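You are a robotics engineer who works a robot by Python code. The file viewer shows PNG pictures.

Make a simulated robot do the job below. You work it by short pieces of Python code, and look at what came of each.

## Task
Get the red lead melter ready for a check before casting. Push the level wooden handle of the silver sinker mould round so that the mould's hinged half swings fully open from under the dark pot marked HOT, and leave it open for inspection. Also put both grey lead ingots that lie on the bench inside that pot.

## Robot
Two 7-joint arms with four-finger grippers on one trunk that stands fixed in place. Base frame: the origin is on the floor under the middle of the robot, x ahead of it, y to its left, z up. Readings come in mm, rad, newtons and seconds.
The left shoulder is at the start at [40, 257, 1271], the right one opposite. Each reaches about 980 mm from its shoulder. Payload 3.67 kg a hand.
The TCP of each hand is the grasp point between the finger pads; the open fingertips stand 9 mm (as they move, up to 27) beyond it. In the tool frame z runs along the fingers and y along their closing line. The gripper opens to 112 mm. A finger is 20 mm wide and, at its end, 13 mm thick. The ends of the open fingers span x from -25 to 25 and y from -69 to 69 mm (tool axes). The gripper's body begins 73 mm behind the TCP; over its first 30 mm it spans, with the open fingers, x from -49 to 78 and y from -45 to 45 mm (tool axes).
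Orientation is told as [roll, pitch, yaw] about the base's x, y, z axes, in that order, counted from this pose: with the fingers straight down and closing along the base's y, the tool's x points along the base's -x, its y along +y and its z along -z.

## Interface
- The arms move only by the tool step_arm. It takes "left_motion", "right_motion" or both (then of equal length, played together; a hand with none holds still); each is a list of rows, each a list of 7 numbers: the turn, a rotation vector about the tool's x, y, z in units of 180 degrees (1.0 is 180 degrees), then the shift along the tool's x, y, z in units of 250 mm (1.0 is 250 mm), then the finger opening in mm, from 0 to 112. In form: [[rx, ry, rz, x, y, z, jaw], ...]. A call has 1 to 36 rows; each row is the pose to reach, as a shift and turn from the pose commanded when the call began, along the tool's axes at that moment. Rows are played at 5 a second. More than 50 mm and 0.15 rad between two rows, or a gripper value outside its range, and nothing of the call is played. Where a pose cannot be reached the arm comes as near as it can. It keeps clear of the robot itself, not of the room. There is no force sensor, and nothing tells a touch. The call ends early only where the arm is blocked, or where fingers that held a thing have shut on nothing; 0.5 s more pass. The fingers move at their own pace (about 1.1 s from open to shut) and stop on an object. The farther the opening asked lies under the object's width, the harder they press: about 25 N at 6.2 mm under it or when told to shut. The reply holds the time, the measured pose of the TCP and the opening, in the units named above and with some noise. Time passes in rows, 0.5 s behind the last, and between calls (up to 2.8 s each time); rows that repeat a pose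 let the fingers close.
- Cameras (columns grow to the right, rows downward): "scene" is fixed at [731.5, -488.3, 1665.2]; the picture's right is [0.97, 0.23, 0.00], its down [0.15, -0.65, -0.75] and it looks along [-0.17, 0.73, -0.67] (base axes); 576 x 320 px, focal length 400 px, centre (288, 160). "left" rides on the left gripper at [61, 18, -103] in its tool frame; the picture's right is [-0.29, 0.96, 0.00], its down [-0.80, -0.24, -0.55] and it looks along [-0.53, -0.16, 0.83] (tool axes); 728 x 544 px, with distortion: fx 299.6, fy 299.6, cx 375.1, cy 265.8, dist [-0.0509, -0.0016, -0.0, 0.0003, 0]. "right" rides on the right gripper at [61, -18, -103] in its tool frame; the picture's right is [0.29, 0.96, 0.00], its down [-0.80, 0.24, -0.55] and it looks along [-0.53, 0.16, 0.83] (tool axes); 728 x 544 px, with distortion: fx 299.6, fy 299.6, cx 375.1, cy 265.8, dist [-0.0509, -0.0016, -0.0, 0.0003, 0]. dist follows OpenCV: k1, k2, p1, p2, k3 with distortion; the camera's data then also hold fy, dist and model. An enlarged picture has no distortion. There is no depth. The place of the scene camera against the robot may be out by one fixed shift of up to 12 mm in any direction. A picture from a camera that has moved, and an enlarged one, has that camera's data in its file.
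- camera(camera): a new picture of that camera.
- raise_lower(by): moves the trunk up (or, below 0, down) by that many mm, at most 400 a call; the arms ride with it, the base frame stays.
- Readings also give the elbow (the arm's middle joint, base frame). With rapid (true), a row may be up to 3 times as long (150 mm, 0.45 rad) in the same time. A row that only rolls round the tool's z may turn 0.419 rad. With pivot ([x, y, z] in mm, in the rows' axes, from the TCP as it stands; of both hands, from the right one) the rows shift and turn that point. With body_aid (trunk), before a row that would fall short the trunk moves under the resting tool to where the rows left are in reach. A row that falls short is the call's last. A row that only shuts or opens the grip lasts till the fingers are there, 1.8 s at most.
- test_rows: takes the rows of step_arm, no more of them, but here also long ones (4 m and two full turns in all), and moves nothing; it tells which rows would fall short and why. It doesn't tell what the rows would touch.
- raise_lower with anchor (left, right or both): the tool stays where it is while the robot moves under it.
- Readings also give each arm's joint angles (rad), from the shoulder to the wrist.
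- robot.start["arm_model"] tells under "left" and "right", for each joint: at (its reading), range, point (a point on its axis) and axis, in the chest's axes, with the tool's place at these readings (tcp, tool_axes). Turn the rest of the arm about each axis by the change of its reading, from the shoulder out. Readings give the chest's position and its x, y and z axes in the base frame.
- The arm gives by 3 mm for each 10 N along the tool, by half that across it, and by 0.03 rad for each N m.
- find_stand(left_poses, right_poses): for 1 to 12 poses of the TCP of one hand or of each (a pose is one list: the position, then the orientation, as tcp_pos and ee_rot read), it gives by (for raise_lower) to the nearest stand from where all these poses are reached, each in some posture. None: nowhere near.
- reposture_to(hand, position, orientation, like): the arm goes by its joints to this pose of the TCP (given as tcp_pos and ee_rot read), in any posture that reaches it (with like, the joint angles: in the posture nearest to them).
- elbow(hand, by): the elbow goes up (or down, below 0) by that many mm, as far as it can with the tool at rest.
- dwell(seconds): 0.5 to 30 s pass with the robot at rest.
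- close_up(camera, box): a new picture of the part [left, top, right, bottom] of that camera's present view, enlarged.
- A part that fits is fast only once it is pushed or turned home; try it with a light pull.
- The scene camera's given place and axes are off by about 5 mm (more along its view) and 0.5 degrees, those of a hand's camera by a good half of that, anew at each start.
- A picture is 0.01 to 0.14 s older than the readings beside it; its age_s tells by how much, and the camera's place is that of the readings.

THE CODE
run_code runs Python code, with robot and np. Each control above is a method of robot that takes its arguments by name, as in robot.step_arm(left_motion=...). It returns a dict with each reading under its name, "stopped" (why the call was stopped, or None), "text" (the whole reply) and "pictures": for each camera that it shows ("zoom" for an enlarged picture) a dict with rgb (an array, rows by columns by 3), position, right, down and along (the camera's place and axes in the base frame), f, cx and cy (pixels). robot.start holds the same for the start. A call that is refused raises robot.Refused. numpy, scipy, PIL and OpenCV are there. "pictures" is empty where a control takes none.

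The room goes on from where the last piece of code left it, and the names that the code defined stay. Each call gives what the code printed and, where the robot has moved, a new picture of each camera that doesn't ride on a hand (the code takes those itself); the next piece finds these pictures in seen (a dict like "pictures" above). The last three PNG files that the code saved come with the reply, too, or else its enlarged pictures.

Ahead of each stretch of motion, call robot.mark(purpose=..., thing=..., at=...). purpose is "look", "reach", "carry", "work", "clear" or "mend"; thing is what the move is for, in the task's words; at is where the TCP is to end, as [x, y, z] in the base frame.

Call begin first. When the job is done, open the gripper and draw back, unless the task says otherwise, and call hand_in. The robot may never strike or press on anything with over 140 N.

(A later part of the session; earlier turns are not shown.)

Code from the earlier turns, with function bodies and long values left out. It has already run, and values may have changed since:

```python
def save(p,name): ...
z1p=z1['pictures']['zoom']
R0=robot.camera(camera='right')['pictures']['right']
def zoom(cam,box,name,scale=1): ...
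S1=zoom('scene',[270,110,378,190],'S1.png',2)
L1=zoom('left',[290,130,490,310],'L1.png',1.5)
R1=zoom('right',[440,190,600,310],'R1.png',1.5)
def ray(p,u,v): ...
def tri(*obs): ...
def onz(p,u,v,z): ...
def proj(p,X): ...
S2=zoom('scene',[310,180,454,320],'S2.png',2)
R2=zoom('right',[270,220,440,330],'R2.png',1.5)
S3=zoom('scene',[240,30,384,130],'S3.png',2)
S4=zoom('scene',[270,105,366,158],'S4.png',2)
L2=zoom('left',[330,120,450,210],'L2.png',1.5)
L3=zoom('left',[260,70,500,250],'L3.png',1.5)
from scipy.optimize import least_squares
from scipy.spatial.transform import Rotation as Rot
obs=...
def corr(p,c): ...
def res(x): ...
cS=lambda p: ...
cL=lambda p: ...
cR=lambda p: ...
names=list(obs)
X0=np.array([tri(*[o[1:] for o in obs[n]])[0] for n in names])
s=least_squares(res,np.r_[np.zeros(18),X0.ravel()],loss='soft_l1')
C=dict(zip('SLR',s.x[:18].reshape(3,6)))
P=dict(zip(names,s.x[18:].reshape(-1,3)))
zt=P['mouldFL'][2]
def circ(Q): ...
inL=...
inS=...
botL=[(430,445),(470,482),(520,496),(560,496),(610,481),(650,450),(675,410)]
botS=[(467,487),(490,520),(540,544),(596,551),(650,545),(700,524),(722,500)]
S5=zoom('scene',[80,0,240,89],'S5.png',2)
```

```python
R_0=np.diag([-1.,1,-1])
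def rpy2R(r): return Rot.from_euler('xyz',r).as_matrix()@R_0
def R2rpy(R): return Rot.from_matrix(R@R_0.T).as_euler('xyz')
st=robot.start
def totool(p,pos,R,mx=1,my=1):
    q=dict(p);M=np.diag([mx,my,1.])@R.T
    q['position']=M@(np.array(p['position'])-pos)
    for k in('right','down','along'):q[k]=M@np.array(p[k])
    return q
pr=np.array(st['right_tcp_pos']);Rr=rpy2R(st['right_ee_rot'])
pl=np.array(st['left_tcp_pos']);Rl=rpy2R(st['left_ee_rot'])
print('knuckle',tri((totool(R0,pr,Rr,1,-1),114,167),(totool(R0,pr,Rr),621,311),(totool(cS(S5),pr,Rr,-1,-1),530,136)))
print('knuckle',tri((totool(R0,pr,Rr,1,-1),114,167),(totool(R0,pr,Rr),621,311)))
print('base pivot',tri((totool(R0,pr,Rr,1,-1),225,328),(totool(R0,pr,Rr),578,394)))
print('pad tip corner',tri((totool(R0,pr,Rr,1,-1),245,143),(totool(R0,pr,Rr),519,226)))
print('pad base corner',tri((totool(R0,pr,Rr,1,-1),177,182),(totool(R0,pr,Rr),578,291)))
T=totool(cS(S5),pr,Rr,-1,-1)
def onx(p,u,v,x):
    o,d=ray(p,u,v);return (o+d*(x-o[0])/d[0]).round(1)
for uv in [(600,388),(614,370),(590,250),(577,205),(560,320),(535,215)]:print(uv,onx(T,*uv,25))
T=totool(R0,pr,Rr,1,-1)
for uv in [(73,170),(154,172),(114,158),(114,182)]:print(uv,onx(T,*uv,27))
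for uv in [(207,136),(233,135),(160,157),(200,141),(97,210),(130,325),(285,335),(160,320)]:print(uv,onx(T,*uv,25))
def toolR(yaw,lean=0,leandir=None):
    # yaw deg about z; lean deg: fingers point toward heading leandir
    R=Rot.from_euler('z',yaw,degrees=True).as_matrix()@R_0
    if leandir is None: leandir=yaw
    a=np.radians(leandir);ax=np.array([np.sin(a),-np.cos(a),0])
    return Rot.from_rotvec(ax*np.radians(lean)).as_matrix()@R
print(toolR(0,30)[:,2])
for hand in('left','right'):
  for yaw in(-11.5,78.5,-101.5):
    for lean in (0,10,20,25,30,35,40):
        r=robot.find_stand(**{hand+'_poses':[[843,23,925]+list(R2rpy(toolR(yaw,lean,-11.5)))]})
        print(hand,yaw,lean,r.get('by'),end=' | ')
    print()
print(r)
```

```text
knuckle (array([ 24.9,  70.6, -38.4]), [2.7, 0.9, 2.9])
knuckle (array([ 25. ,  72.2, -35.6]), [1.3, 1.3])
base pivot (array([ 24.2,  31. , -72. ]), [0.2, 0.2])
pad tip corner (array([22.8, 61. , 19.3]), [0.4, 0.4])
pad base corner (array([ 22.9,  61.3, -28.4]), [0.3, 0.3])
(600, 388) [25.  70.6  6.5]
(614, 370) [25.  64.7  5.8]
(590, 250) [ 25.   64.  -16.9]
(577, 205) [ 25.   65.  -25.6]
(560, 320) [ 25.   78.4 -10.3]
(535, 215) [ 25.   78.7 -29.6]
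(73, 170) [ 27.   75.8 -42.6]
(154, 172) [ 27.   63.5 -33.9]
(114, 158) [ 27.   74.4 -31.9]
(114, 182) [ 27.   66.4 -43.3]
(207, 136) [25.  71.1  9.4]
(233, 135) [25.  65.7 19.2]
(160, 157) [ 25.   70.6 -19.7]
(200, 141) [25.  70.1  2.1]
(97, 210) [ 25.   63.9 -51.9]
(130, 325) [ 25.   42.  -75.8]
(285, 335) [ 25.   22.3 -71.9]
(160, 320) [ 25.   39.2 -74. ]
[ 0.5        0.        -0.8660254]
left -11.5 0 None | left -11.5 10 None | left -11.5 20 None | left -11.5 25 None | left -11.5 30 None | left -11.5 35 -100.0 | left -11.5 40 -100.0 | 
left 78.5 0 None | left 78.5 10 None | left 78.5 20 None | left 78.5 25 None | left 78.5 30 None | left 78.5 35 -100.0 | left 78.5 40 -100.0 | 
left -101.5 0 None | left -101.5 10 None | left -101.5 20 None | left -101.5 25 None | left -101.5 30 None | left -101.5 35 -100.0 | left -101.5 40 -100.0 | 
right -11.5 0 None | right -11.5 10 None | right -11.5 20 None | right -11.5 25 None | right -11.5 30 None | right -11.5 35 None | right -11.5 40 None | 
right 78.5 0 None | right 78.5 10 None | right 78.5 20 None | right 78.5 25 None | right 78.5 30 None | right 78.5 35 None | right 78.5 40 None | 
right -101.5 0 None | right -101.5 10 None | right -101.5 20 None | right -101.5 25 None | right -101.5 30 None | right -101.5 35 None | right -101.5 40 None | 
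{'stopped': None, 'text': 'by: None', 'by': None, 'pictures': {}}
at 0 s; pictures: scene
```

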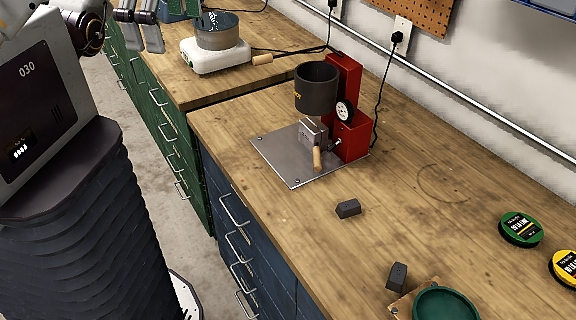

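```python
from scipy.spatial.transform import Slerp
AM=st['arm_model']['left']
chest=np.array(st['chest position']);CA=np.array(st['chest axes']).T
def fk(q,chest=chest):
    R=np.eye(3);t=np.zeros(3);pts=[];axs=[]
    for i in range(7):
        p=R@np.array(AM['point'][i])+t;a=R@np.array(AM['axis'][i]);a/=np.linalg.norm(a)
        pts.append(CA@p+chest);axs.append(CA@a)
        Ri=Rot.from_rotvec(a*(q[i]-AM['at'][i])).as_matrix()
        R=Ri@R;t=Ri@(t-p)+p
    return CA@(R@np.array(AM['tcp'])+t)+chest, CA@R@np.array(AM['tool_axes']).T, np.array(pts),np.array(axs)
q0=np.array(st['left_joint angles']);print(fk(q0)[:2])
lim=np.array(AM['range'])
def ik(q,pos,R,chest=chest):
    q=q.copy()
    for it in range(40):
        p,Rc,pts,axs=fk(q,chest)
        e=np.r_[(pos-p)/1000,0.3*Rot.from_matrix(R@Rc.T).as_rotvec()]
        if np.linalg.norm(e)<1e-4:break
        J=np.r_[np.cross(axs,(p-pts)/1000).T,0.3*axs.T]
        q=np.clip(q+J.T@np.linalg.solve(J@J.T+1e-4*np.eye(6),e),lim[:,0],lim[:,1])
    return q,np.linalg.norm(e)
def segd(a,b,c,d):
    A=a+(b-a)*np.linspace(0,1,40)[:,None];B=c+(d-c)*np.linspace(0,1,40)[:,None]
    return np.linalg.norm(A[:,None]-B[None],axis=2).min()
LEV=(np.array([426,391,1171.5]),np.array([592,520,1171.]))
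def sim(path,q,chest=chest,every=2):
    for i,(p,R,j) in enumerate(path):
        q,e=ik(q,p,R,chest);_,_,pts,_=fk(q,chest)
        if i%every==0 or i==len(path)-1:
            print(i,p.round(0),'q',q.round(2),'el',pts[3].round(0),'lever: upper %.0f fore %.0f hand %.0f'%(segd(pts[1],pts[3],*LEV),segd(pts[3],pts[5],*LEV),segd(pts[5],p,*LEV)),'ERR' if e>1e-3 else '')
    return q
cmd=[np.array(st['left_tcp_pos'],float),toolR(0),112.]
def rows(path,c=None):
    p0,Rc,_=c or cmd
    return [list(map(float,np.r_[Rot.from_matrix(Rc.T@R).as_rotvec()/np.pi,Rc.T@(p-p0)/250,j])) for p,R,j in path]
def steps(path,c=None):
    pp=[c or cmd]+list(path)
    return max(np.linalg.norm(b[0]-a[0]) for a,b in zip(pp,pp[1:])).round(1),round(max(Rot.from_matrix(a[1].T@b[1]).magnitude() for a,b in zip(pp,pp[1:])),3)
def go(path,**kw):
    global cmd,last
    last=robot.step_arm(left_motion=rows(path),**kw)
    cmd=list(path[-1])
    e=np.array(last['left_tcp_pos'])-cmd[0]
    print('t',last['time'],'stopped',last['stopped'],'tcp',last['left_tcp_pos'],'err',e.round(1),'rot err',Rot.from_matrix(rpy2R(last['left_ee_rot'])@cmd[1].T).as_rotvec().round(3),'jaw',last['left_grip_width'],'elbow',last['left_elbow'],'chest z',last['chest position'][2])
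    return last
def bez(Ps,t):
    Ps=[np.array(p,float) for p in Ps]
    while len(Ps)>1:Ps=[a+(b-a)*t for a,b in zip(Ps,Ps[1:])]
    return Ps[0]
def ease(t):t=np.clip(t,0,1);return t*t*(3-2*t)
def curve(Ps,Ra,Rb,ja,jb,n,rspan=(0,1),jspan=(0,1)):
    ts=np.linspace(0,1,400);Q=np.array([bez(Ps,t) for t in ts]);L=np.r_[0,np.cumsum(np.linalg.norm(np.diff(Q,axis=0),axis=1))]
    sl=Slerp([0,1],Rot.from_matrix([Ra,Rb]));out=[]
    for i in range(1,n+1):
        u=i/n;t=np.interp(ease(u)*L[-1],L,ts)
        out.append((bez(Ps,t),sl(ease((u-rspan[0])/(rspan[1]-rspan[0]))).as_matrix(),ja+(jb-ja)*float(np.clip((u-jspan[0])/(jspan[1]-jspan[0]),0,1))))
    return out
print('switch tip',tri((cS(S1),614,325),(cR(R1),334,467)))
H=np.array([556.5,440.,0]);hend=np.array([623.3,268.6,952]);hd=np.array([-0.206,0.978,0])
def arc(a,off=0):
    Rz=Rot.from_euler('z',-a,degrees=True).as_matrix()
    p=hend+hd*20+np.array([hd[1],-hd[0],0])*off;p[2]=960
    return (H+Rz@(p-H),Rz@toolR(np.degrees(np.arctan2(hd[1],hd[0])),22),40.)
pA,RA,_=arc(0);tA=RA[:,2]
app=curve([cmd[0],[590,250,1380],pA-290*tA,pA-95*tA],cmd[1],RA,112,40,21,jspan=(.4,.8))
print(steps(app))
des=curve([app[-1][0],pA],RA,RA,40,40,6)
sw=[arc(a) for a in range(10,131,10)]
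q=sim(app+des+sw,q0)
r=robot.test_rows(left_motion=rows(app[1::2]+des[-1:]+sw));print(r)
```

```text
(array([ 451.13256053,  423.72999114, 1393.60605169]), array([[-1.00002778e+00,  6.38637132e-04,  2.20380241e-03],
       [ 6.21744528e-04,  1.00000000e+00,  2.97762373e-03],
       [-2.20234709e-03,  2.97769605e-03, -1.00002805e+00]]))
switch tip (array([640.1, 349.7, 950.8]), [0.0, 0.0])
(np.float64(36.2), 0.129)
0 [ 459.  423. 1391.] q [-0.1   2.23  0.48  1.62  2.27 -1.82  0.35] el [  90.  525. 1494.] lever: upper 410 fore 416 hand 220 
2 [ 474.  403. 1389.] q [-0.14  2.29  0.49  1.61  2.29 -1.77  0.45] el [ 101.  511. 1507.] lever: upper 410 fore 414 hand 219 
4 [ 501.  368. 1382.] q [-0.2   2.4   0.51  1.59  2.32 -1.69  0.63] el [ 121.  484. 1527.] lever: upper 408 fore 410 hand 220 
6 [ 535.  324. 1364.] q [-0.29  2.53  0.52  1.56  2.36 -1.59  0.87] el [ 151.  444. 1547.] lever: upper 405 fore 402 hand 227 
8 [ 571.  278. 1329.] q [-0.49  2.57  0.7   1.52  2.24 -1.59  1.23] el [ 205.  431. 1529.] lever: upper 383 fore 373 hand 238 
10 [ 601.  243. 1274.] q [-0.75  2.57  0.93  1.49  2.04 -1.64  1.62] el [ 263.  426. 1483.] lever: upper 339 fore 321 hand 247 ERR
12 [ 620.  227. 1208.] q [-0.98  2.57  1.1   1.47  1.85 -1.68  1.95] el [ 305.  424. 1430.] lever: upper 284 fore 261 hand 252 ERR
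14 [ 628.  228. 1145.] q [-1.15  2.57  1.18  1.45  1.72 -1.7   2.21] el [ 328.  423. 1385.] lever: upper 237 fore 210 hand 254 ERR
16 [ 629.  238. 1094.] q [-1.15  2.57  1.06  1.44  1.74 -1.62  2.4 ] el [ 329.  425. 1382.] lever: upper 234 fore 193 hand 257 ERR
18 [ 627.  249. 1060.] q [-1.15  2.57  0.99  1.44  1.75 -1.57  2.52] el [ 329.  426. 1380.] lever: upper 232 fore 181 hand 255 ERR
20 [ 627.  253. 1048.] q [-1.15  2.57  0.96  1.43  1.76 -1.55  2.56] el [ 329.  426. 1379.] lever: upper 232 fore 177 hand 253 ERR
22 [ 625.  262. 1025.] q [-1.15  2.57  0.91  1.44  1.76 -1.5   2.56] el [ 329.  427. 1377.] lever: upper 230 fore 167 hand 250 ERR
24 [621. 279. 983.] q [-1.15  2.57  0.82  1.45  1.77 -1.39  2.56] el [ 329.  428. 1375.] lever: upper 228 fore 149 hand 242 ERR
26 [619. 288. 960.] q [-1.15  2.57  0.77  1.45  1.78 -1.34  2.56] el [ 329.  429. 1374.] lever: upper 227 fore 140 hand 237 ERR
28 [563. 276. 960.] q [-1.12  2.53  0.73  1.77  1.6  -1.26  2.46] el [ 320.  440. 1381.] lever: upper 240 fore 126 hand 226 
30 [507. 283. 960.] q [-1.    2.4   0.64  2.06  1.4  -1.18  2.32] el [ 281.  481. 1395.] lever: upper 278 fore 116 hand 180 
32 [456. 310. 960.] q [-0.85  2.19  0.48  2.29  1.17 -1.11  2.05] el [ 219.  535. 1391.] lever: upper 324 fore 111 hand 135 
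34 [418. 352. 960.] q [-0.44  1.81  0.06  2.43  0.99 -1.09  1.52] el [ 105.  598. 1333.] lever: upper 379 fore 110 hand 105 
36 [396. 405. 960.] q [ 0.1   2.03 -0.6   2.42  1.11 -0.66  1.04] el [  52.  580. 1412.] lever: upper 410 fore 114 hand 108 
38 [394. 462. 960.] q [ 0.04  2.21 -0.7   2.28  1.73 -0.32  0.09] el [  56.  551. 1465.] lever: upper 414 fore 147 hand 140 
39 [400. 490. 960.] q [ 0.2   2.11 -0.81  2.17  1.97 -0.46 -0.41] el [  29.  571. 1431.] lever: upper 416 fore 170 hand 161 
{'stopped': None, 'text': 'left hand would fall short: row 8, 9, 10, 11, 12 (row 8: joint 1, 2 at its end (1 is at the shoulder); short by 20.0 mm and 0.07 rad; another posture of the arm reaches the last pose; with body_aid the robot looks for a place from which the rows are in reach)', 'left hand would fall short': 'row 8, 9, 10, 11, 12 (row 8: joint 1, 2 at its end (1 is at the shoulder); short by 20.0 mm and 0.07 rad; another posture of the arm reaches the last pose; with body_aid the robot looks for a place from which the rows are in reach)', 'pictures': {}}
at 0 s; pictures: scene
```

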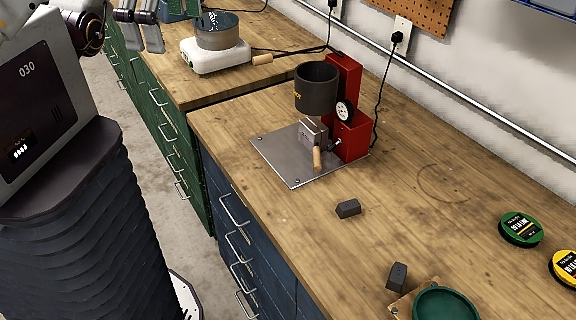

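```python
def swivel(pts):
    S,E,W=pts[1],pts[3],pts[5];n=(W-S)/np.linalg.norm(W-S)
    o=np.cross([0,0,1.],n);o/=np.linalg.norm(o);up=np.cross(n,o)
    return np.arctan2((E-S)@up,(E-S)@o)
def iks(pos,R,sv,qi,chest=chest):
    def f(q):
        p,Rc,pts,_=fk(q,chest)
        return np.r_[(pos-p)/100,Rot.from_matrix(R@Rc.T).as_rotvec()*3,0.1*(swivel(pts)-np.radians(sv))]
    s=least_squares(f,np.clip(qi,lim[:,0]+.01,lim[:,1]-.01),bounds=(lim[:,0],lim[:,1]))
    return s.x,np.linalg.norm(s.fun[:6])
qn=np.array([1.8,0.4,-2.0,1.4,2.0,-1.5,1.0])
low=chest-[0,0,100]
keys={'high':(np.array([600,260,1290.]),toolR(70,10),chest),'pre':(pA-95*tA,RA,chest),'a0':(pA,RA,chest),'a30':(*arc(30)[:2],chest),'a60':(*arc(60)[:2],chest),'a90':(*arc(90)[:2],chest),'a120':(*arc(120)[:2],chest),
 'ing1':(np.array([719,189,932.]),toolR(35),chest),'pot':(np.array([585,414,1095.]),toolR(45),chest),'potup':(np.array([585,414,1220.]),toolR(45),chest),'ing2':(np.array([840,24,935.]),toolR(-11.5,35),chest),'ing2l':(np.array([840,24,935.]),toolR(-11.5,35),low)}
for k,(p,R,ch) in keys.items():
    for sv in(-30,0,30,60):
        q,e=iks(p,R,sv,qn,ch);pts=fk(q,ch)[2]
        print(k,sv,round(np.degrees(swivel(pts))),q.round(2),'e %.3f'%e,pts[3].round(0),'lever: upper %.0f fore %.0f'%(segd(pts[1],pts[3],*LEV),segd(pts[3],pts[5],*LEV)))
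```

```text
high -30 -5 [ 1.87  0.74 -1.42  1.48  1.6  -2.01  1.96] e 0.002 [ 307.  469. 1359.] lever: upper 235 fore 227
high 0 0 [ 1.96  0.74 -1.54  1.48  1.67 -1.95  1.95] e 0.000 [ 299.  470. 1377.] lever: upper 254 fore 244
high 30 30 [ 2.42  0.63 -2.2   1.48  2.06 -1.64  1.86] e 0.000 [ 252.  442. 1482.] lever: upper 343 fore 325
high 60 51 [ 2.62  0.44 -2.57  1.48  2.34 -1.45  1.72] e 0.000 [ 224.  390. 1540.] lever: upper 382 fore 363
pre -30 -13 [ 1.35  0.61 -1.29  1.43  1.14 -2.01  2.5 ] e 0.002 [ 340.  431. 1212.] lever: upper 103 fore 56
pre 0 0 [ 1.55  0.63 -1.58  1.43  1.34 -1.87  2.55] e 0.000 [ 343.  437. 1263.] lever: upper 132 fore 91
pre 30 30 [ 1.96  0.52 -2.18  1.43  1.76 -1.55  2.56] e 0.000 [ 342.  407. 1373.] lever: upper 219 fore 174
pre 60 53 [ 2.17  0.31 -2.57  1.43  2.1  -1.32  2.47] e 0.000 [ 335.  348. 1440.] lever: upper 283 fore 226
a0 -30 -28 [ 1.01  0.6  -0.99  1.44  0.81 -2.01  2.37] e 0.000 [ 307.  431. 1121.] lever: upper 135 fore 50
a0 0 0 [ 1.41  0.69 -1.59  1.44  1.24 -1.75  2.53] e 0.000 [ 327.  455. 1223.] lever: upper 129 fore 36
a0 30 30 [ 1.83  0.57 -2.22  1.44  1.66 -1.43  2.57] e 0.000 [ 344.  424. 1332.] lever: upper 184 fore 113
a0 60 50 [ 2.02  0.39 -2.57  1.44  1.95 -1.22  2.52] e 0.000 [ 350.  373. 1391.] lever: upper 233 fore 159
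a30 -30 -30 [ 0.75  0.77 -0.86  1.92  0.7  -2.    2.02] e 0.000 [ 238.  483. 1086.] lever: upper 226 fore 86
a30 0 0 [ 1.39  0.92 -1.62  1.92  1.11 -1.68  2.27] e 0.000 [ 274.  517. 1226.] lever: upper 205 fore 54
a30 30 30 [ 2.01  0.73 -2.34  1.92  1.44 -1.3   2.39] e 0.000 [ 299.  475. 1366.] lever: upper 246 fore 109
a30 60 44 [ 2.17  0.57 -2.57  1.92  1.59 -1.11  2.4 ] e 0.001 [ 306.  433. 1419.] lever: upper 276 fore 138
a60 -30 -30 [ 0.29  0.97 -0.49  2.29  0.64 -1.84  1.51] e 0.000 [ 126.  538. 1075.] lever: upper 334 fore 119
a60 0 0 [ 1.29  1.26 -1.58  2.29  0.95 -1.51  1.82] e 0.000 [ 172.  581. 1231.] lever: upper 314 fore 103
a60 30 25 [ 2.21  1.03 -2.57  2.29  1.14 -1.19  2.02] e 0.000 [ 211.  550. 1365.] lever: upper 320 fore 108
a60 60 25 [ 2.21  1.03 -2.57  2.29  1.14 -1.19  2.02] e 0.003 [ 212.  550. 1365.] lever: upper 320 fore 108
a90 -30 -5 [ 2.27  1.81 -2.57  2.45  0.91 -1.27  1.  ] e 0.003 [   7.  603. 1207.] lever: upper 406 fore 107
a90 0 0 [ 1.99  1.74 -2.31  2.44  0.94 -1.21  1.05] e 0.000 [  16.  607. 1236.] lever: upper 405 fore 107
a90 30 30 [-0.11  1.98 -0.35  2.45  1.03 -0.82  1.35] e 0.000 [  83.  584. 1396.] lever: upper 398 fore 107
a90 60 60 [-0.36  2.47 -0.26  2.45  0.91 -0.43  1.79] e 0.000 [ 163.  481. 1512.] lever: upper 392 fore 107
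a120 -30 -30 [ 2.5   2.31 -2.49  2.28  1.09 -1.46 -0.13] e 0.000 [ -74.  529. 1075.] lever: upper 420 fore 147
a120 0 0 [ 1.79  1.97 -2.04  2.28  1.31 -1.04  0.03] e 0.000 [ -67.  591. 1231.] lever: upper 421 fore 147
a120 30 30 [ 0.49  2.01 -1.    2.28  1.53 -0.6   0.12] e 0.000 [  -4.  587. 1387.] lever: upper 419 fore 147
a120 60 60 [-0.14  2.36 -0.63  2.28  2.05 -0.16 -0.14] e 0.000 [  98.  517. 1501.] lever: upper 410 fore 147
ing1 -30 -30 [ 1.14  0.36 -1.03  0.98  1.03 -1.64  1.1 ] e 0.000 [ 354.  354. 1143.] lever: upper 86 fore 69
ing1 0 0 [ 1.41  0.43 -1.59  0.98  1.5  -1.42  1.17] e 0.000 [ 368.  372. 1216.] lever: upper 75 fore 57
ing1 30 30 [ 1.68  0.35 -2.15  0.98  1.98 -1.19  1.13] e 0.000 [ 379.  351. 1289.] lever: upper 133 fore 116
ing1 60 55 [ 1.84  0.2  -2.57  0.98  2.42 -1.04  1.01] e 0.000 [ 382.  308. 1335.] lever: upper 188 fore 168
pot -30 -30 [ 0.97  0.96 -0.64  1.6   1.22 -1.98  1.2 ] e 0.000 [ 232.  534. 1168.] lever: upper 240 fore 97
pot 0 0 [ 1.7   1.14 -1.63  1.6   1.63 -1.63  1.25] e 0.000 [ 214.  563. 1291.] lever: upper 294 fore 139
pot 30 30 [ 2.38  0.93 -2.57  1.6   2.03 -1.29  1.16] e 0.000 [ 213.  528. 1413.] lever: upper 336 fore 162
pot 60 30 [ 2.38  0.93 -2.57  1.6   2.03 -1.29  1.16] e 0.002 [ 213.  528. 1413.] lever: upper 336 fore 162
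potup -30 -19 [ 1.52  1.03 -1.09  1.5   1.51 -2.01  1.24] e 0.001 [ 245.  544. 1274.] lever: upper 258 fore 200
potup 0 0 [ 2.    1.07 -1.74  1.5   1.76 -1.79  1.22] e 0.000 [ 220.  550. 1347.] lever: upper 307 fore 238
potup 30 30 [ 2.55  0.86 -2.57  1.5   2.16 -1.49  1.1 ] e 0.000 [ 196.  511. 1458.] lever: upper 361 fore 274
potup 60 30 [ 2.55  0.86 -2.57  1.5   2.16 -1.49  1.1 ] e 0.002 [ 197.  511. 1458.] lever: upper 361 fore 274
ing2 -30 -30 [ 1.18  0.06 -1.13  0.74  0.74 -0.98  0.48] e 0.000 [ 370.  250. 1147.] lever: upper 154 fore 154
ing2 0 0 [ 1.37  0.1  -1.63  0.74  1.16 -0.84  0.61] e 0.000 [ 385.  260. 1199.] lever: upper 140 fore 140
ing2 30 30 [ 1.56  0.04 -2.13  0.74  1.62 -0.66  0.66] e 0.000 [ 391.  244. 1250.] lever: upper 170 fore 170
ing2 60 57 [ 1.69 -0.09 -2.57  0.74  2.13 -0.51  0.57] e 0.000 [ 389.  209. 1284.] lever: upper 217 fore 217
ing2l -30 -30 [ 1.28  0.11 -1.09  0.86  0.78 -1.15  0.49] e 0.000 [ 381.  267. 1082.] lever: upper 160 fore 160
ing2l 0 0 [ 1.5   0.16 -1.59  0.86  1.2  -0.98  0.62] e 0.000 [ 390.  282. 1145.] lever: upper 118 fore 118
ing2l 30 30 [ 1.73  0.1  -2.09  0.86  1.66 -0.78  0.65] e 0.000 [ 390.  264. 1208.] lever: upper 137 fore 137
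ing2l 60 60 [ 1.89 -0.06 -2.57  0.86  2.23 -0.59  0.53] e 0.000 [ 380.  219. 1254.] lever: upper 196 fore 196
at 0 s; pictures: none, as the robot has not moved
```

```python
def frame(t,ydir):
    t=t/np.linalg.norm(t);return t
def arc(a,off=0,dz=0):
    Rz=Rot.from_euler('z',-a,degrees=True).as_matrix()
    c=hend+hd*20;c[2]=951.5
    c=H+Rz@(c-H);h=Rz@hd
    head=np.radians(np.interp(a,[0,30,60,75,90,105,120,135],[80,78,68,58,45,28,10,-8]));lean=np.radians(np.interp(a,[0,60,90,105,135],[15,22,28,29,26]))
    t=np.array([np.sin(lean)*np.cos(head),np.sin(lean)*np.sin(head),-np.cos(lean)])
    y=np.cross(h,t);y/=np.linalg.norm(y);R=np.c_[np.cross(y,t),y,t]
    return (c-t*(9+dz)+y*off,R,40.)
pA,RA,_=arc(0);tA=RA[:,2];print(pA,RA.round(2))
for tgt in [pA-tA*300,pA-tA*200,pA-tA*110]:
    qt,e=iks(tgt,RA,38,qn);print(tgt.round(),qt.round(2),e)
    for u in np.linspace(0,1,11):
        p,R,pts,_=fk(q0+(qt-q0)*u)
        print('  %.1f'%u,p.round(),R[:,2].round(2),pts[3].round(),'lever: upper %.0f fore %.0f hand %.0f'%(segd(pts[1],pts[3],*LEV),segd(pts[3],pts[5],*LEV),segd(pts[5],p,*LEV)))
sim([arc(a,9) for a in range(0,131,5)],qt)
print(onz(cS(p:=st['pictures']['scene']),400,92,900),onz(cS(p),217,60,960))
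```

```text
[618.7755089  285.86601698 960.19333244] [[ 0.22 -0.97  0.04]
 [-0.94 -0.21  0.25]
 [-0.24 -0.1  -0.97]]
[ 605.  209. 1250.] [ 2.38  0.48 -2.25  1.48  2.07 -1.59  2.51] 4.139163167195843e-13
  0.0 [ 451.  424. 1394.] [ 0.  0. -1.] [  85.  529. 1491.] lever: upper 411 fore 419 hand 222
  0.1 [ 429.  505. 1365.] [ 0.06 -0.16 -0.98] [  42.  567. 1439.] lever: upper 415 fore 419 hand 212
  0.2 [ 424.  545. 1311.] [ 0.1  -0.34 -0.94] [  28.  593. 1375.] lever: upper 412 fore 397 hand 186
  0.3 [ 443.  540. 1252.] [ 0.1  -0.49 -0.87] [  43.  607. 1315.] lever: upper 402 fore 342 hand 134
  0.4 [ 479.  494. 1206.] [ 0.05 -0.6  -0.8 ] [  84.  607. 1268.] lever: upper 380 fore 266 hand 60
  0.5 [ 519.  421. 1181.] [-0.03 -0.63 -0.77] [ 141.  594. 1247.] lever: upper 342 fore 195 hand 34
  0.6 [ 550.  336. 1175.] [-0.13 -0.59 -0.79] [ 203.  569. 1255.] lever: upper 293 fore 162 hand 109
  0.7 [ 568.  258. 1180.] [-0.18 -0.47 -0.86] [ 256.  535. 1290.] lever: upper 252 fore 165 hand 186
  0.8 [ 578.  205. 1190.] [-0.17 -0.27 -0.95] [ 290.  493. 1348.] lever: upper 245 fore 197 hand 240
  0.9 [ 589.  188. 1209.] [-0.09 -0.02 -1.  ] [ 298.  446. 1418.] lever: upper 281 fore 253 hand 263
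  1.0 [ 605.  209. 1250.] [ 0.04  0.25 -0.97] [ 277.  396. 1490.] lever: upper 337 fore 322 hand 265
[ 610.  235. 1153.] [ 2.29  0.53 -2.33  1.58  1.97 -1.43  2.56] 1.2015779478399985e-14
  0.0 [ 451.  424. 1394.] [ 0.  0. -1.] [  85.  529. 1491.] lever: upper 411 fore 419 hand 222
  0.1 [ 433.  504. 1358.] [ 0.06 -0.15 -0.99] [  44.  566. 1440.] lever: upper 415 fore 413 hand 205
  0.2 [ 429.  544. 1298.] [ 0.1  -0.31 -0.95] [  28.  592. 1379.] lever: upper 412 fore 384 hand 174
  0.3 [ 447.  539. 1232.] [ 0.1  -0.45 -0.89] [  41.  606. 1318.] lever: upper 403 fore 324 hand 121
  0.4 [ 481.  493. 1177.] [ 0.06 -0.55 -0.83] [  78.  608. 1271.] lever: upper 383 fore 243 hand 48
  0.5 [ 518.  419. 1142.] [-0.02 -0.59 -0.8 ] [ 132.  596. 1246.] lever: upper 348 fore 163 hand 15
  0.6 [ 547.  335. 1124.] [-0.11 -0.56 -0.82] [ 191.  574. 1247.] lever: upper 302 fore 127 hand 88
  0.7 [ 564.  260. 1118.] [-0.16 -0.45 -0.88] [ 245.  543. 1275.] lever: upper 257 fore 127 hand 166
  0.8 [ 574.  212. 1116.] [-0.15 -0.26 -0.95] [ 284.  505. 1325.] lever: upper 238 fore 155 hand 224
  0.9 [ 588.  202. 1123.] [-0.08 -0.02 -1.  ] [ 300.  462. 1390.] lever: upper 261 fore 203 hand 250
  1.0 [ 610.  235. 1153.] [ 0.04  0.25 -0.97] [ 290.  415. 1461.] lever: upper 313 fore 261 hand 237
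[ 614.  258. 1066.] [ 2.18  0.57 -2.38  1.61  1.87 -1.3   2.59] 3.0753046293581816e-10
  0.0 [ 451.  424. 1394.] [ 0.  0. -1.] [  85.  529. 1491.] lever: upper 411 fore 419 hand 222
  0.1 [ 436.  506. 1352.] [ 0.06 -0.14 -0.99] [  45.  566. 1441.] lever: upper 414 fore 409 hand 199
  0.2 [ 434.  548. 1285.] [ 0.09 -0.29 -0.95] [  30.  592. 1381.] lever: upper 412 fore 373 hand 165
  0.3 [ 451.  545. 1211.] [ 0.09 -0.42 -0.9 ] [  41.  606. 1321.] lever: upper 404 fore 308 hand 114
  0.4 [ 483.  501. 1146.] [ 0.06 -0.52 -0.86] [  75.  608. 1272.] lever: upper 384 fore 222 hand 58
  0.5 [ 518.  427. 1100.] [-0.01 -0.56 -0.83] [ 125.  598. 1242.] lever: upper 351 fore 131 hand 8
  0.6 [ 546.  344. 1071.] [-0.09 -0.53 -0.84] [ 183.  577. 1237.] lever: upper 306 fore 85 hand 63
  0.7 [ 562.  270. 1054.] [-0.15 -0.42 -0.89] [ 239.  548. 1258.] lever: upper 258 fore 83 hand 142
  0.8 [ 573.  225. 1043.] [-0.14 -0.24 -0.96] [ 282.  512. 1300.] lever: upper 228 fore 107 hand 206
  0.9 [ 588.  220. 1043.] [-0.08 -0.01 -1.  ] [ 305.  470. 1359.] lever: upper 237 fore 149 hand 240
  1.0 [ 614.  258. 1066.] [ 0.04  0.25 -0.97] [ 306.  426. 1427.] lever: upper 281 fore 200 hand 236
0 [610. 284. 959.] q [ 2.03  0.57 -2.46  1.6   1.77 -1.13  2.63] el [ 325.  430. 1384.] lever: upper 238 fore 129 hand 232 
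2 [582. 277. 960.] q [ 2.07  0.59 -2.48  1.71  1.72 -1.13  2.54] el [ 318.  435. 1393.] lever: upper 250 fore 129 hand 223 
4 [554. 275. 960.] q [ 2.11  0.61 -2.5   1.82  1.67 -1.14  2.44] el [ 309.  443. 1401.] lever: upper 262 fore 128 hand 210 
6 [526. 277. 960.] q [ 2.15  0.64 -2.52  1.92  1.62 -1.14  2.33] el [ 299.  452. 1408.] lever: upper 273 fore 127 hand 195 
8 [498. 285. 961.] q [ 2.2   0.68 -2.57  2.03  1.55 -1.14  2.23] el [ 285.  464. 1415.] lever: upper 287 fore 124 hand 179 
10 [472. 297. 961.] q [ 2.21  0.77 -2.57  2.13  1.44 -1.19  2.1 ] el [ 267.  490. 1406.] lever: upper 295 fore 116 hand 162 
12 [449. 313. 961.] q [ 2.21  0.9  -2.57  2.22  1.33 -1.25  1.95] el [ 242.  520. 1388.] lever: upper 306 fore 111 hand 146 
14 [429. 333. 962.] q [ 2.21  1.06 -2.57  2.32  1.16 -1.33  1.77] el [ 206.  554. 1360.] lever: upper 322 fore 112 hand 134 
16 [412. 357. 962.] q [ 2.19  1.27 -2.57  2.4   0.98 -1.4   1.53] el [ 154.  587. 1319.] lever: upper 348 fore 122 hand 124 
18 [400. 383. 962.] q [ 2.19  1.53 -2.57  2.47  0.8  -1.43  1.21] el [  82.  607. 1267.] lever: upper 381 fore 130 hand 120 
20 [392. 411. 962.] q [ 2.18  1.83 -2.53  2.49  0.69 -1.38  0.8 ] el [  -6.  601. 1206.] lever: upper 409 fore 129 hand 121 
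22 [390. 440. 962.] q [ 2.11  2.03 -2.41  2.47  0.75 -1.26  0.42] el [ -65.  582. 1180.] lever: upper 420 fore 136 hand 128 
24 [392. 469. 962.] q [ 2.07  2.11 -2.3   2.39  0.92 -1.15  0.07] el [ -91.  571. 1175.] lever: upper 421 fore 148 hand 141 
26 [400. 497. 961.] q [ 2.05  2.11 -2.23  2.28  1.12 -1.1  -0.26] el [ -93.  571. 1179.] lever: upper 421 fore 167 hand 160 
[827.6 784.8 900. ] [163.  747.8 960. ]
at 0 s; pictures: none, as the robot has not moved
```

```python
for tgt,R,sv in [([602,215,1310],RA,35),([602,215,1340],RA,35),([590,230,1330],toolR(70,10),35),([590,230,1330],toolR(70,10),20),([590,230,1330],toolR(70,25,30),35)]:
    qt,e=iks(np.array(tgt,float),R,sv,qn);print(tgt,sv,qt.round(2),round(e,4))
    for u in np.linspace(.1,1,10):
        p,Rr_,pts,_=fk(q0+(qt-q0)*u)
        print('  %.1f'%u,p.round(),Rr_[:,2].round(2),pts[3].round(),'lever: upper %.0f fore %.0f hand %.0f'%(segd(pts[1],pts[3],*LEV),segd(pts[3],pts[5],*LEV),segd(pts[5],p,*LEV)))
    sim(curve([tgt,pA-200*tA,pA],R,RA,40,40,14,rspan=(0,.7)),qt,every=5)
```

```text
[602, 215, 1310] 35 [ 2.41  0.48 -2.18  1.4   2.07 -1.71  2.47] 0.0
  0.1 [ 427.  506. 1370.] [ 0.06 -0.16 -0.98] [  42.  567. 1439.] lever: upper 415 fore 423 hand 218
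  0.2 [ 420.  549. 1321.] [ 0.1  -0.34 -0.94] [  27.  593. 1376.] lever: upper 413 fore 406 hand 197
  0.3 [ 437.  549. 1265.] [ 0.1  -0.49 -0.87] [  42.  607. 1316.] lever: upper 403 fore 359 hand 151
  0.4 [ 473.  508. 1222.] [ 0.05 -0.6  -0.8 ] [  83.  607. 1270.] lever: upper 380 fore 288 hand 82
  0.5 [ 515.  440. 1201.] [-0.03 -0.64 -0.77] [ 140.  594. 1250.] lever: upper 343 fore 220 hand 33
  0.6 [ 549.  359. 1200.] [-0.12 -0.59 -0.79] [ 202.  570. 1259.] lever: upper 295 fore 185 hand 103
  0.7 [ 570.  283. 1212.] [-0.18 -0.47 -0.86] [ 254.  536. 1296.] lever: upper 256 fore 185 hand 178
  0.8 [ 582.  228. 1231.] [-0.17 -0.27 -0.95] [ 287.  494. 1355.] lever: upper 252 fore 217 hand 232
  0.9 [ 592.  204. 1260.] [-0.08 -0.02 -1.  ] [ 293.  446. 1426.] lever: upper 289 fore 274 hand 265
  1.0 [ 602.  215. 1310.] [ 0.04  0.25 -0.97] [ 270.  396. 1498.] lever: upper 345 fore 346 hand 283
0 [ 602.  216. 1305.] q [ 2.4   0.48 -2.18  1.41  2.07 -1.7   2.47] el [ 270.  397. 1497.] lever: upper 344 fore 343 hand 280 
5 [ 609.  237. 1171.] q [ 2.28  0.56 -2.27  1.58  1.95 -1.48  2.55] el [ 288.  423. 1458.] lever: upper 312 fore 265 hand 234 
10 [ 617.  275. 1001.] q [ 2.07  0.58 -2.4   1.59  1.79 -1.22  2.61] el [ 319.  432. 1394.] lever: upper 250 fore 153 hand 235 
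13 [619. 286. 960.] q [ 2.    0.58 -2.42  1.57  1.75 -1.16  2.61] el [ 327.  431. 1376.] lever: upper 230 fore 127 hand 235 
[602, 215, 1340] 35 [ 2.43  0.46 -2.16  1.34  2.09 -1.76  2.44] 0.0
  0.1 [ 427.  508. 1372.] [ 0.07 -0.17 -0.98] [  41.  567. 1438.] lever: upper 415 fore 424 hand 220
  0.2 [ 419.  552. 1324.] [ 0.11 -0.35 -0.93] [  27.  594. 1375.] lever: upper 412 fore 410 hand 201
  0.3 [ 436.  552. 1269.] [ 0.11 -0.5  -0.86] [  43.  607. 1314.] lever: upper 402 fore 365 hand 156
  0.4 [ 473.  513. 1227.] [ 0.05 -0.61 -0.79] [  86.  607. 1269.] lever: upper 379 fore 294 hand 88
  0.5 [ 516.  445. 1207.] [-0.04 -0.65 -0.76] [ 144.  593. 1250.] lever: upper 340 fore 226 hand 38
  0.6 [ 552.  365. 1209.] [-0.13 -0.6  -0.79] [ 206.  568. 1260.] lever: upper 292 fore 191 hand 104
  0.7 [ 574.  289. 1225.] [-0.19 -0.48 -0.86] [ 258.  532. 1299.] lever: upper 254 fore 192 hand 180
  0.8 [ 586.  233. 1249.] [-0.17 -0.28 -0.95] [ 289.  489. 1360.] lever: upper 253 fore 225 hand 236
  0.9 [ 595.  208. 1284.] [-0.09 -0.02 -1.  ] [ 293.  440. 1433.] lever: upper 293 fore 284 hand 273
  1.0 [ 602.  215. 1340.] [ 0.04  0.25 -0.97] [ 267.  388. 1505.] lever: upper 350 fore 359 hand 299
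0 [ 602.  216. 1334.] q [ 2.42  0.46 -2.17  1.35  2.08 -1.75  2.44] el [ 268.  390. 1504.] lever: upper 349 fore 357 hand 296 
5 [ 608.  236. 1189.] q [ 2.3   0.56 -2.26  1.56  1.97 -1.51  2.54] el [ 285.  421. 1463.] lever: upper 317 fore 276 hand 235 
10 [ 617.  275. 1004.] q [ 2.07  0.58 -2.4   1.6   1.79 -1.22  2.61] el [ 318.  433. 1396.] lever: upper 252 fore 155 hand 235 
13 [619. 286. 960.] q [ 2.    0.58 -2.42  1.57  1.75 -1.16  2.61] el [ 327.  431. 1375.] lever: upper 230 fore 127 hand 235 
[590, 230, 1330] 35 [ 2.49  0.54 -2.23  1.44  2.16 -1.66  1.86] 0.0
  0.1 [ 426.  504. 1372.] [ 0.07 -0.17 -0.98] [  40.  566. 1441.] lever: upper 415 fore 425 hand 220
  0.2 [ 418.  546. 1327.] [ 0.12 -0.34 -0.93] [  24.  592. 1379.] lever: upper 414 fore 411 hand 200
  0.3 [ 435.  545. 1275.] [ 0.12 -0.5  -0.86] [  37.  606. 1320.] lever: upper 405 fore 367 hand 156
  0.4 [ 470.  506. 1236.] [ 0.08 -0.61 -0.79] [  77.  608. 1276.] lever: upper 384 fore 300 hand 91
  0.5 [ 511.  439. 1218.] [-0.   -0.66 -0.76] [ 132.  597. 1257.] lever: upper 349 fore 236 hand 49
  0.6 [ 544.  360. 1220.] [-0.09 -0.62 -0.78] [ 191.  575. 1267.] lever: upper 307 fore 202 hand 108
  0.7 [ 564.  287. 1234.] [-0.15 -0.51 -0.84] [ 241.  544. 1306.] lever: upper 273 fore 204 hand 178
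  0.8 [ 575.  235. 1253.] [-0.14 -0.33 -0.93] [ 270.  506. 1366.] lever: upper 272 fore 235 hand 230
  0.9 [ 583.  214. 1282.] [-0.06 -0.1  -0.99] [ 272.  462. 1437.] lever: upper 308 fore 291 hand 260
  1.0 [ 590.  230. 1330.] [ 0.06  0.16 -0.98] [ 245.  415. 1509.] lever: upper 359 fore 361 hand 278
0 [ 591.  230. 1325.] q [ 2.49  0.54 -2.24  1.45  2.15 -1.65  1.88] el [ 246.  416. 1508.] lever: upper 359 fore 358 hand 275 
5 [ 604.  242. 1183.] q [ 2.39  0.53 -2.39  1.6   2.05 -1.41  2.32] el [ 271.  417. 1483.] lever: upper 335 fore 283 hand 228 
10 [ 617.  275. 1003.] q [ 2.15  0.5  -2.53  1.6   1.91 -1.13  2.58] el [ 319.  409. 1421.] lever: upper 271 fore 170 hand 235 
13 [619. 286. 960.] q [ 2.08  0.49 -2.56  1.57  1.87 -1.06  2.59] el [ 330.  408. 1401.] lever: upper 249 fore 143 hand 235 
[590, 230, 1330] 20 [ 2.3   0.63 -1.94  1.44  1.96 -1.81  1.94] 0.0
  0.1 [ 426.  503. 1377.] [ 0.06 -0.14 -0.99] [  42.  564. 1444.] lever: upper 415 fore 426 hand 224
  0.2 [ 415.  549. 1337.] [ 0.11 -0.28 -0.95] [  25.  590. 1387.] lever: upper 414 fore 417 hand 211
  0.3 [ 425.  559. 1288.] [ 0.12 -0.42 -0.9 ] [  34.  605. 1330.] lever: upper 407 fore 385 hand 177
  0.4 [ 455.  534. 1248.] [ 0.09 -0.52 -0.85] [  66.  608. 1285.] lever: upper 390 fore 330 hand 122
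  0.5 [ 494.  481. 1225.] [ 0.03 -0.57 -0.82] [ 115.  601. 1259.] lever: upper 361 fore 270 hand 61
  0.6 [ 531.  414. 1222.] [-0.05 -0.55 -0.83] [ 171.  584. 1259.] lever: upper 321 fore 227 hand 69
  0.7 [ 558.  343. 1235.] [-0.1  -0.46 -0.88] [ 224.  557. 1285.] lever: upper 282 fore 212 hand 135
  0.8 [ 575.  283. 1258.] [-0.1  -0.31 -0.95] [ 262.  523. 1332.] lever: upper 264 fore 225 hand 197
  0.9 [ 585.  244. 1288.] [-0.04 -0.09 -1.  ] [ 279.  483. 1395.] lever: upper 280 fore 263 hand 243
  1.0 [ 590.  230. 1330.] [ 0.06  0.16 -0.98] [ 272.  439. 1463.] lever: upper 323 fore 322 hand 278
0 [ 591.  230. 1325.] q [ 2.3   0.63 -1.94  1.45  1.96 -1.8   1.95] el [ 272.  440. 1462.] lever: upper 322 fore 320 hand 275 
5 [ 604.  242. 1183.] q [ 2.18  0.67 -2.08  1.6   1.84 -1.59  2.39] el [ 289.  452. 1425.] lever: upper 291 fore 247 hand 228 
10 [ 617.  275. 1003.] q [ 1.96  0.67 -2.23  1.6   1.67 -1.33  2.63] el [ 317.  454. 1363.] lever: upper 229 fore 134 hand 235 
13 [619. 286. 960.] q [ 1.9   0.66 -2.26  1.57  1.63 -1.26  2.63] el [ 323.  453. 1344.] lever: upper 211 fore 107 hand 235 
[590, 230, 1330] 35 [ 2.61  0.64 -2.25  1.71  1.92 -1.44  2.03] 0.0
  0.1 [ 428.  500. 1373.] [ 0.09 -0.13 -0.99] [  37.  564. 1444.] lever: upper 416 fore 424 hand 219
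  0.2 [ 422.  539. 1330.] [ 0.16 -0.27 -0.95] [  18.  590. 1385.] lever: upper 415 fore 410 hand 198
  0.3 [ 440.  536. 1282.] [ 0.19 -0.4  -0.9 ] [  29.  605. 1327.] lever: upper 408 fore 369 hand 154
  0.4 [ 476.  496. 1248.] [ 0.18 -0.5  -0.85] [  65.  609. 1285.] lever: upper 391 fore 311 hand 92
  0.5 [ 516.  428. 1234.] [ 0.14 -0.55 -0.83] [ 117.  601. 1267.] lever: upper 361 fore 258 hand 68
  0.6 [ 547.  348. 1238.] [ 0.1  -0.52 -0.85] [ 172.  584. 1278.] lever: upper 325 fore 229 hand 127
  0.7 [ 565.  275. 1252.] [ 0.09 -0.43 -0.9 ] [ 217.  558. 1317.] lever: upper 299 fore 229 hand 194
  0.8 [ 574.  224. 1268.] [ 0.14 -0.26 -0.96] [ 242.  525. 1376.] lever: upper 301 fore 257 hand 243
  0.9 [ 582.  207. 1290.] [ 0.24 -0.04 -0.97] [ 239.  488. 1447.] lever: upper 333 fore 307 hand 269
  1.0 [ 590.  230. 1330.] [ 0.37  0.21 -0.91] [ 207.  447. 1516.] lever: upper 377 fore 366 hand 278
0 [ 591.  230. 1325.] q [ 2.6   0.64 -2.26  1.71  1.92 -1.44  2.05] el [ 209.  446. 1515.] lever: upper 376 fore 363 hand 275 
5 [ 604.  242. 1183.] q [ 2.41  0.56 -2.38  1.68  1.94 -1.36  2.41] el [ 263.  425. 1485.] lever: upper 340 fore 282 hand 228 
10 [ 617.  275. 1003.] q [ 2.13  0.52 -2.5   1.6   1.87 -1.15  2.59] el [ 319.  416. 1414.] lever: upper 265 fore 166 hand 235 
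13 [619. 286. 960.] q [ 2.06  0.52 -2.52  1.57  1.84 -1.09  2.6 ] el [ 329.  415. 1394.] lever: upper 243 fore 139 hand 235
at 0 s; pictures: none, as the robot has not moved
```

```python
hi=chest+[0,0,115]
tgt=pA-tA*338
qt,e=iks(tgt,RA,30,qn,hi);print(tgt,qt.round(2),round(e,4))
for u in np.linspace(.1,1,10):
    p,Rr_,pts,_=fk(q0+(qt-q0)*u,hi)
    print('  %.1f'%u,p.round(),Rr_[:,2].round(2),pts[3].round(),'lever: upper %.0f fore %.0f hand %.0f'%(segd(pts[1],pts[3],*LEV),segd(pts[3],pts[5],*LEV),segd(pts[5],p,*LEV)),'off line %.0f'%segd(p,p,cmd[0]+[0,0,115],tgt))
q=sim(curve([tgt,pA],RA,RA,40,40,14),qt,hi,every=5)
q=sim([arc(a,9) for a in range(0,131,5)],q,hi)
for k in('ing1','pot','potup'):
    p,R,_=keys[k]
    for sv in(-30,0,30):
        q,e=iks(p,R,sv,qn,hi);pts=fk(q,hi)[2]
        print(k,sv,round(np.degrees(swivel(pts))),q.round(2),'e %.3f'%e,pts[3].round(0),'lever: upper %.0f fore %.0f'%(segd(pts[1],pts[3],*LEV),segd(pts[3],pts[5],*LEV)))
```

```text
[ 603.58462093  199.71421022 1286.67626172] [ 2.19  0.55 -2.13  1.57  1.9  -1.56  2.64] 0.0
  0.1 [ 432.  503. 1476.] [ 0.06 -0.14 -0.99] [  45.  566. 1556.] lever: upper 461 fore 517 hand 317 off line 87
  0.2 [ 426.  545. 1421.] [ 0.09 -0.29 -0.95] [  30.  592. 1496.] lever: upper 459 fore 488 hand 277 off line 150
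  0.3 [ 442.  544. 1358.] [ 0.09 -0.42 -0.9 ] [  41.  606. 1436.] lever: upper 450 fore 433 hand 217 off line 191
  0.4 [ 474.  505. 1305.] [ 0.05 -0.52 -0.85] [  76.  608. 1388.] lever: upper 429 fore 359 hand 146 off line 201
  0.5 [ 511.  437. 1270.] [-0.02 -0.56 -0.83] [ 128.  597. 1360.] lever: upper 393 fore 292 hand 100 off line 178
  0.6 [ 543.  355. 1254.] [-0.1  -0.53 -0.84] [ 187.  576. 1357.] lever: upper 351 fore 255 hand 130 off line 133
  0.7 [ 563.  277. 1251.] [-0.15 -0.42 -0.89] [ 242.  545. 1380.] lever: upper 318 fore 249 hand 191 off line 83
  0.8 [ 575.  219. 1253.] [-0.15 -0.25 -0.96] [ 285.  507. 1426.] lever: upper 313 fore 271 hand 241 off line 48
  0.9 [ 586.  191. 1262.] [-0.08 -0.01 -1.  ] [ 307.  463. 1487.] lever: upper 342 fore 315 hand 271 off line 32
  1.0 [ 604.  200. 1287.] [ 0.04  0.25 -0.97] [ 305.  416. 1555.] lever: upper 389 fore 371 hand 284 off line 0
0 [ 604.  201. 1282.] q [ 2.19  0.55 -2.14  1.57  1.89 -1.55  2.64] el [ 305.  417. 1553.] lever: upper 388 fore 368 hand 282 
5 [ 610.  234. 1158.] q [ 2.05  0.59 -2.24  1.62  1.76 -1.36  2.67] el [ 321.  431. 1507.] lever: upper 350 fore 284 hand 237 
10 [617. 276. 999.] q [ 1.8   0.57 -2.34  1.5   1.62 -1.12  2.67] el [ 345.  427. 1434.] lever: upper 277 fore 173 hand 235 
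13 [619. 286. 960.] q [ 1.73  0.55 -2.35  1.44  1.6  -1.07  2.67] el [ 350.  422. 1412.] lever: upper 254 fore 148 hand 235 
0 [610. 284. 959.] q [ 1.74  0.56 -2.36  1.47  1.58 -1.06  2.69] el [ 348.  425. 1415.] lever: upper 258 fore 146 hand 232 
2 [582. 277. 960.] q [ 1.78  0.58 -2.39  1.58  1.53 -1.06  2.61] el [ 344.  430. 1424.] lever: upper 268 fore 145 hand 223 
4 [554. 275. 960.] q [ 1.81  0.6  -2.43  1.69  1.48 -1.07  2.53] el [ 339.  436. 1433.] lever: upper 279 fore 143 hand 210 
6 [526. 277. 960.] q [ 1.85  0.62 -2.47  1.79  1.42 -1.07  2.43] el [ 333.  444. 1442.] lever: upper 291 fore 139 hand 195 
8 [498. 285. 961.] q [ 1.89  0.65 -2.52  1.9   1.34 -1.06  2.34] el [ 325.  453. 1451.] lever: upper 303 fore 134 hand 179 
10 [472. 297. 961.] q [ 1.92  0.69 -2.57  1.99  1.25 -1.06  2.24] el [ 314.  467. 1456.] lever: upper 315 fore 128 hand 162 
12 [449. 313. 961.] q [ 1.91  0.79 -2.57  2.08  1.13 -1.12  2.09] el [ 293.  494. 1447.] lever: upper 322 fore 118 hand 147 
14 [429. 333. 962.] q [ 1.89  0.92 -2.57  2.17  0.96 -1.17  1.94] el [ 262.  526. 1431.] lever: upper 334 fore 114 hand 134 
16 [412. 357. 962.] q [ 1.87  1.09 -2.57  2.24  0.78 -1.21  1.74] el [ 218.  560. 1411.] lever: upper 355 fore 119 hand 124 
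18 [400. 383. 962.] q [ 1.84  1.28 -2.57  2.29  0.6  -1.2   1.5 ] el [ 158.  589. 1390.] lever: upper 386 fore 128 hand 120 
20 [392. 411. 962.] q [ 1.84  1.53 -2.57  2.32  0.47 -1.1   1.18] el [  79.  607. 1368.] lever: upper 422 fore 129 hand 121 
22 [390. 440. 962.] q [ 1.85  1.74 -2.53  2.3   0.49 -0.94  0.79] el [   6.  606. 1348.] lever: upper 446 fore 136 hand 128 
24 [392. 469. 962.] q [ 1.8   1.85 -2.43  2.23  0.67 -0.79  0.4 ] el [ -31.  600. 1344.] lever: upper 455 fore 148 hand 141 
26 [400. 497. 961.] q [ 1.73  1.87 -2.32  2.13  0.95 -0.68 -0.01] el [ -37.  600. 1351.] lever: upper 457 fore 167 hand 160 
ing1 -30 -30 [ 1.05  0.26 -1.06  0.76  0.98 -1.43  1.02] e 0.000 [ 347.  321. 1226.] lever: upper 118 fore 102
ing1 0 0 [ 1.26  0.31 -1.6   0.76  1.45 -1.26  1.08] e 0.000 [ 366.  334. 1277.] lever: upper 134 fore 118
ing1 30 30 [ 1.46  0.25 -2.14  0.76  1.96 -1.09  1.06] e 0.000 [ 382.  317. 1329.] lever: upper 179 fore 159
pot -30 -30 [ 0.72  0.92 -0.57  1.59  1.09 -1.82  1.15] e 0.000 [ 209.  526. 1233.] lever: upper 263 fore 120
pot 0 0 [ 1.38  1.13 -1.49  1.59  1.49 -1.48  1.25] e 0.000 [ 214.  562. 1355.] lever: upper 327 fore 153
pot 30 30 [ 2.12  0.96 -2.49  1.59  1.89 -1.13  1.2 ] e 0.000 [ 237.  534. 1476.] lever: upper 376 fore 166
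potup -30 -30 [ 0.99  0.96 -0.64  1.6   1.23 -1.99  1.2 ] e 0.000 [ 235.  534. 1288.] lever: upper 266 fore 207
potup 0 0 [ 1.73  1.14 -1.64  1.6   1.64 -1.64  1.25] e 0.000 [ 214.  562. 1410.] lever: upper 357 fore 262
potup 30 30 [ 2.4   0.93 -2.57  1.6   2.04 -1.31  1.15] e 0.000 [ 211.  528. 1532.] lever: upper 415 fore 282
at 0 s; pictures: none, as the robot has not moved
```

```python
robot.mark(purpose='reach',thing='wooden handle of the sinker mould',at=[float(x) for x in pA.round()])
r=robot.raise_lower(by=112);print(r['text'])
hi=np.array(r['chest position']);q0=np.array(r['left_joint angles'])
tgt=pA-tA*338
qt,e=iks(tgt,RA,22,qn,hi)
worst=min(segd(fk(q0+(qt-q0)*u,hi)[2][5],fk(q0+(qt-q0)*u,hi)[0],*LEV) for u in np.linspace(0,1,21));print(qt,worst)
if worst>90:
    try:
        r=robot.reposture_to(hand='left',position=[float(x) for x in tgt],orientation=[float(x) for x in R2rpy(RA)],like=[float(x) for x in qt]);print(r['text'])
        cmd=[tgt,RA,112.];last=r
    except robot.Refused as ex: print('refused',ex)
```

```text
time: 1.9
left_tcp_pos: [457.2, 427.7, 1503.3]
left_ee_rot: [-0.002, 0.001, 0.0]
left_grip_width: 111.7
left_joint angles: [-0.073, 2.213, 0.475, 1.635, 2.262, -1.833, 0.342]
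left_elbow: [83.8, 528.5, 1604.2]
right_tcp_pos: [429.9, 14.3, 1532.1]
right_ee_rot: [-0.001, 0.001, -0.002]
right_grip_width: 112.0
right_joint angles: [2.122, 0.302, -1.295, 1.482, -1.033, 2.009, -1.763]
right_elbow: [326.6, -329.9, 1570.2]
trunk travel left (down, up): [-504.0, 10.0]
chest position: [4.9, 2.5, 1383.4]
chest axes: [[1.0, 0.0, -0.004], [0.0, 1.0, -0.0017], [0.004, 0.0017, 1.0]]
[ 2.0867254   0.59535469 -1.98040111  1.57367005  1.79275497 -1.6453441
  2.6629987 ] 95.03965501790363
time: 10.9
left_tcp_pos: [602.7, 199.8, 1286.6]
left_ee_rot: [-0.101, -0.237, 1.798]
left_grip_width: 111.7
left_joint angles: [2.047, 0.627, -1.909, 1.6, 1.752, -1.684, 2.683]
left_elbow: [314.7, 437.6, 1512.8]
right_tcp_pos: [430.7, 13.2, 1532.8]
right_ee_rot: [-0.001, 0.001, 0.0]
right_grip_width: 112.0
right_joint angles: [2.128, 0.3, -1.297, 1.482, -1.03, 2.007, -1.759]
right_elbow: [329.1, -331.1, 1573.5]
trunk travel left (down, up): [-504.0, 10.0]
chest position: [6.9, 0.4, 1384.4]
chest axes: [[1.0, 0.0, -0.0049], [0.0, 1.0, -0.0008], [0.0049, 0.0008, 1.0]]
at 11 s; pictures: scene
```

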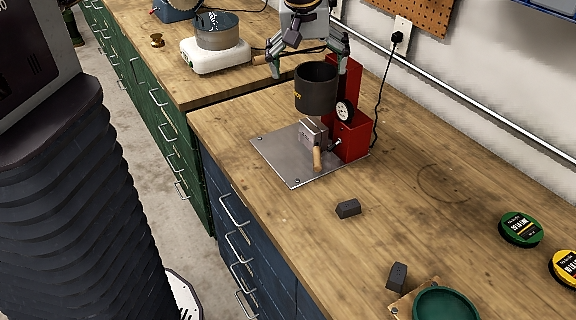

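```python
def cam(c,name):
    p=robot.camera(camera=c)['pictures'][c];save(p,name);return p
La=cam('left','La.png');Ra=cam('right','Ra.png')
print(proj(La,hend),proj(La,[556.5,440,985]))
c=proj(La,[590,360,960])
La1=zoom('left',[int(c[0]-80),int(c[1]-80),int(c[0]+80),int(c[1]+80)],'La1.png',1.5)
```

```text
[370.44971502 111.71131653] [418.84087195 223.17135902]
La1.png (814, 1092, 3) {'position': array([ 593.5,  111.8, 1371.3]), 'right': array([-0.9966,  0.0784, -0.0265]), 'down': array([0.0326, 0.6653, 0.7459]), 'along': array([ 0.0762,  0.7425, -0.6655]), 'f': 1484.1, 'cx': 434.40000000000003, 'cy': 877.3499999999999, 'age_s': 0.043}
at 11 s; pictures: La.png, Ra.png, La1.png
```

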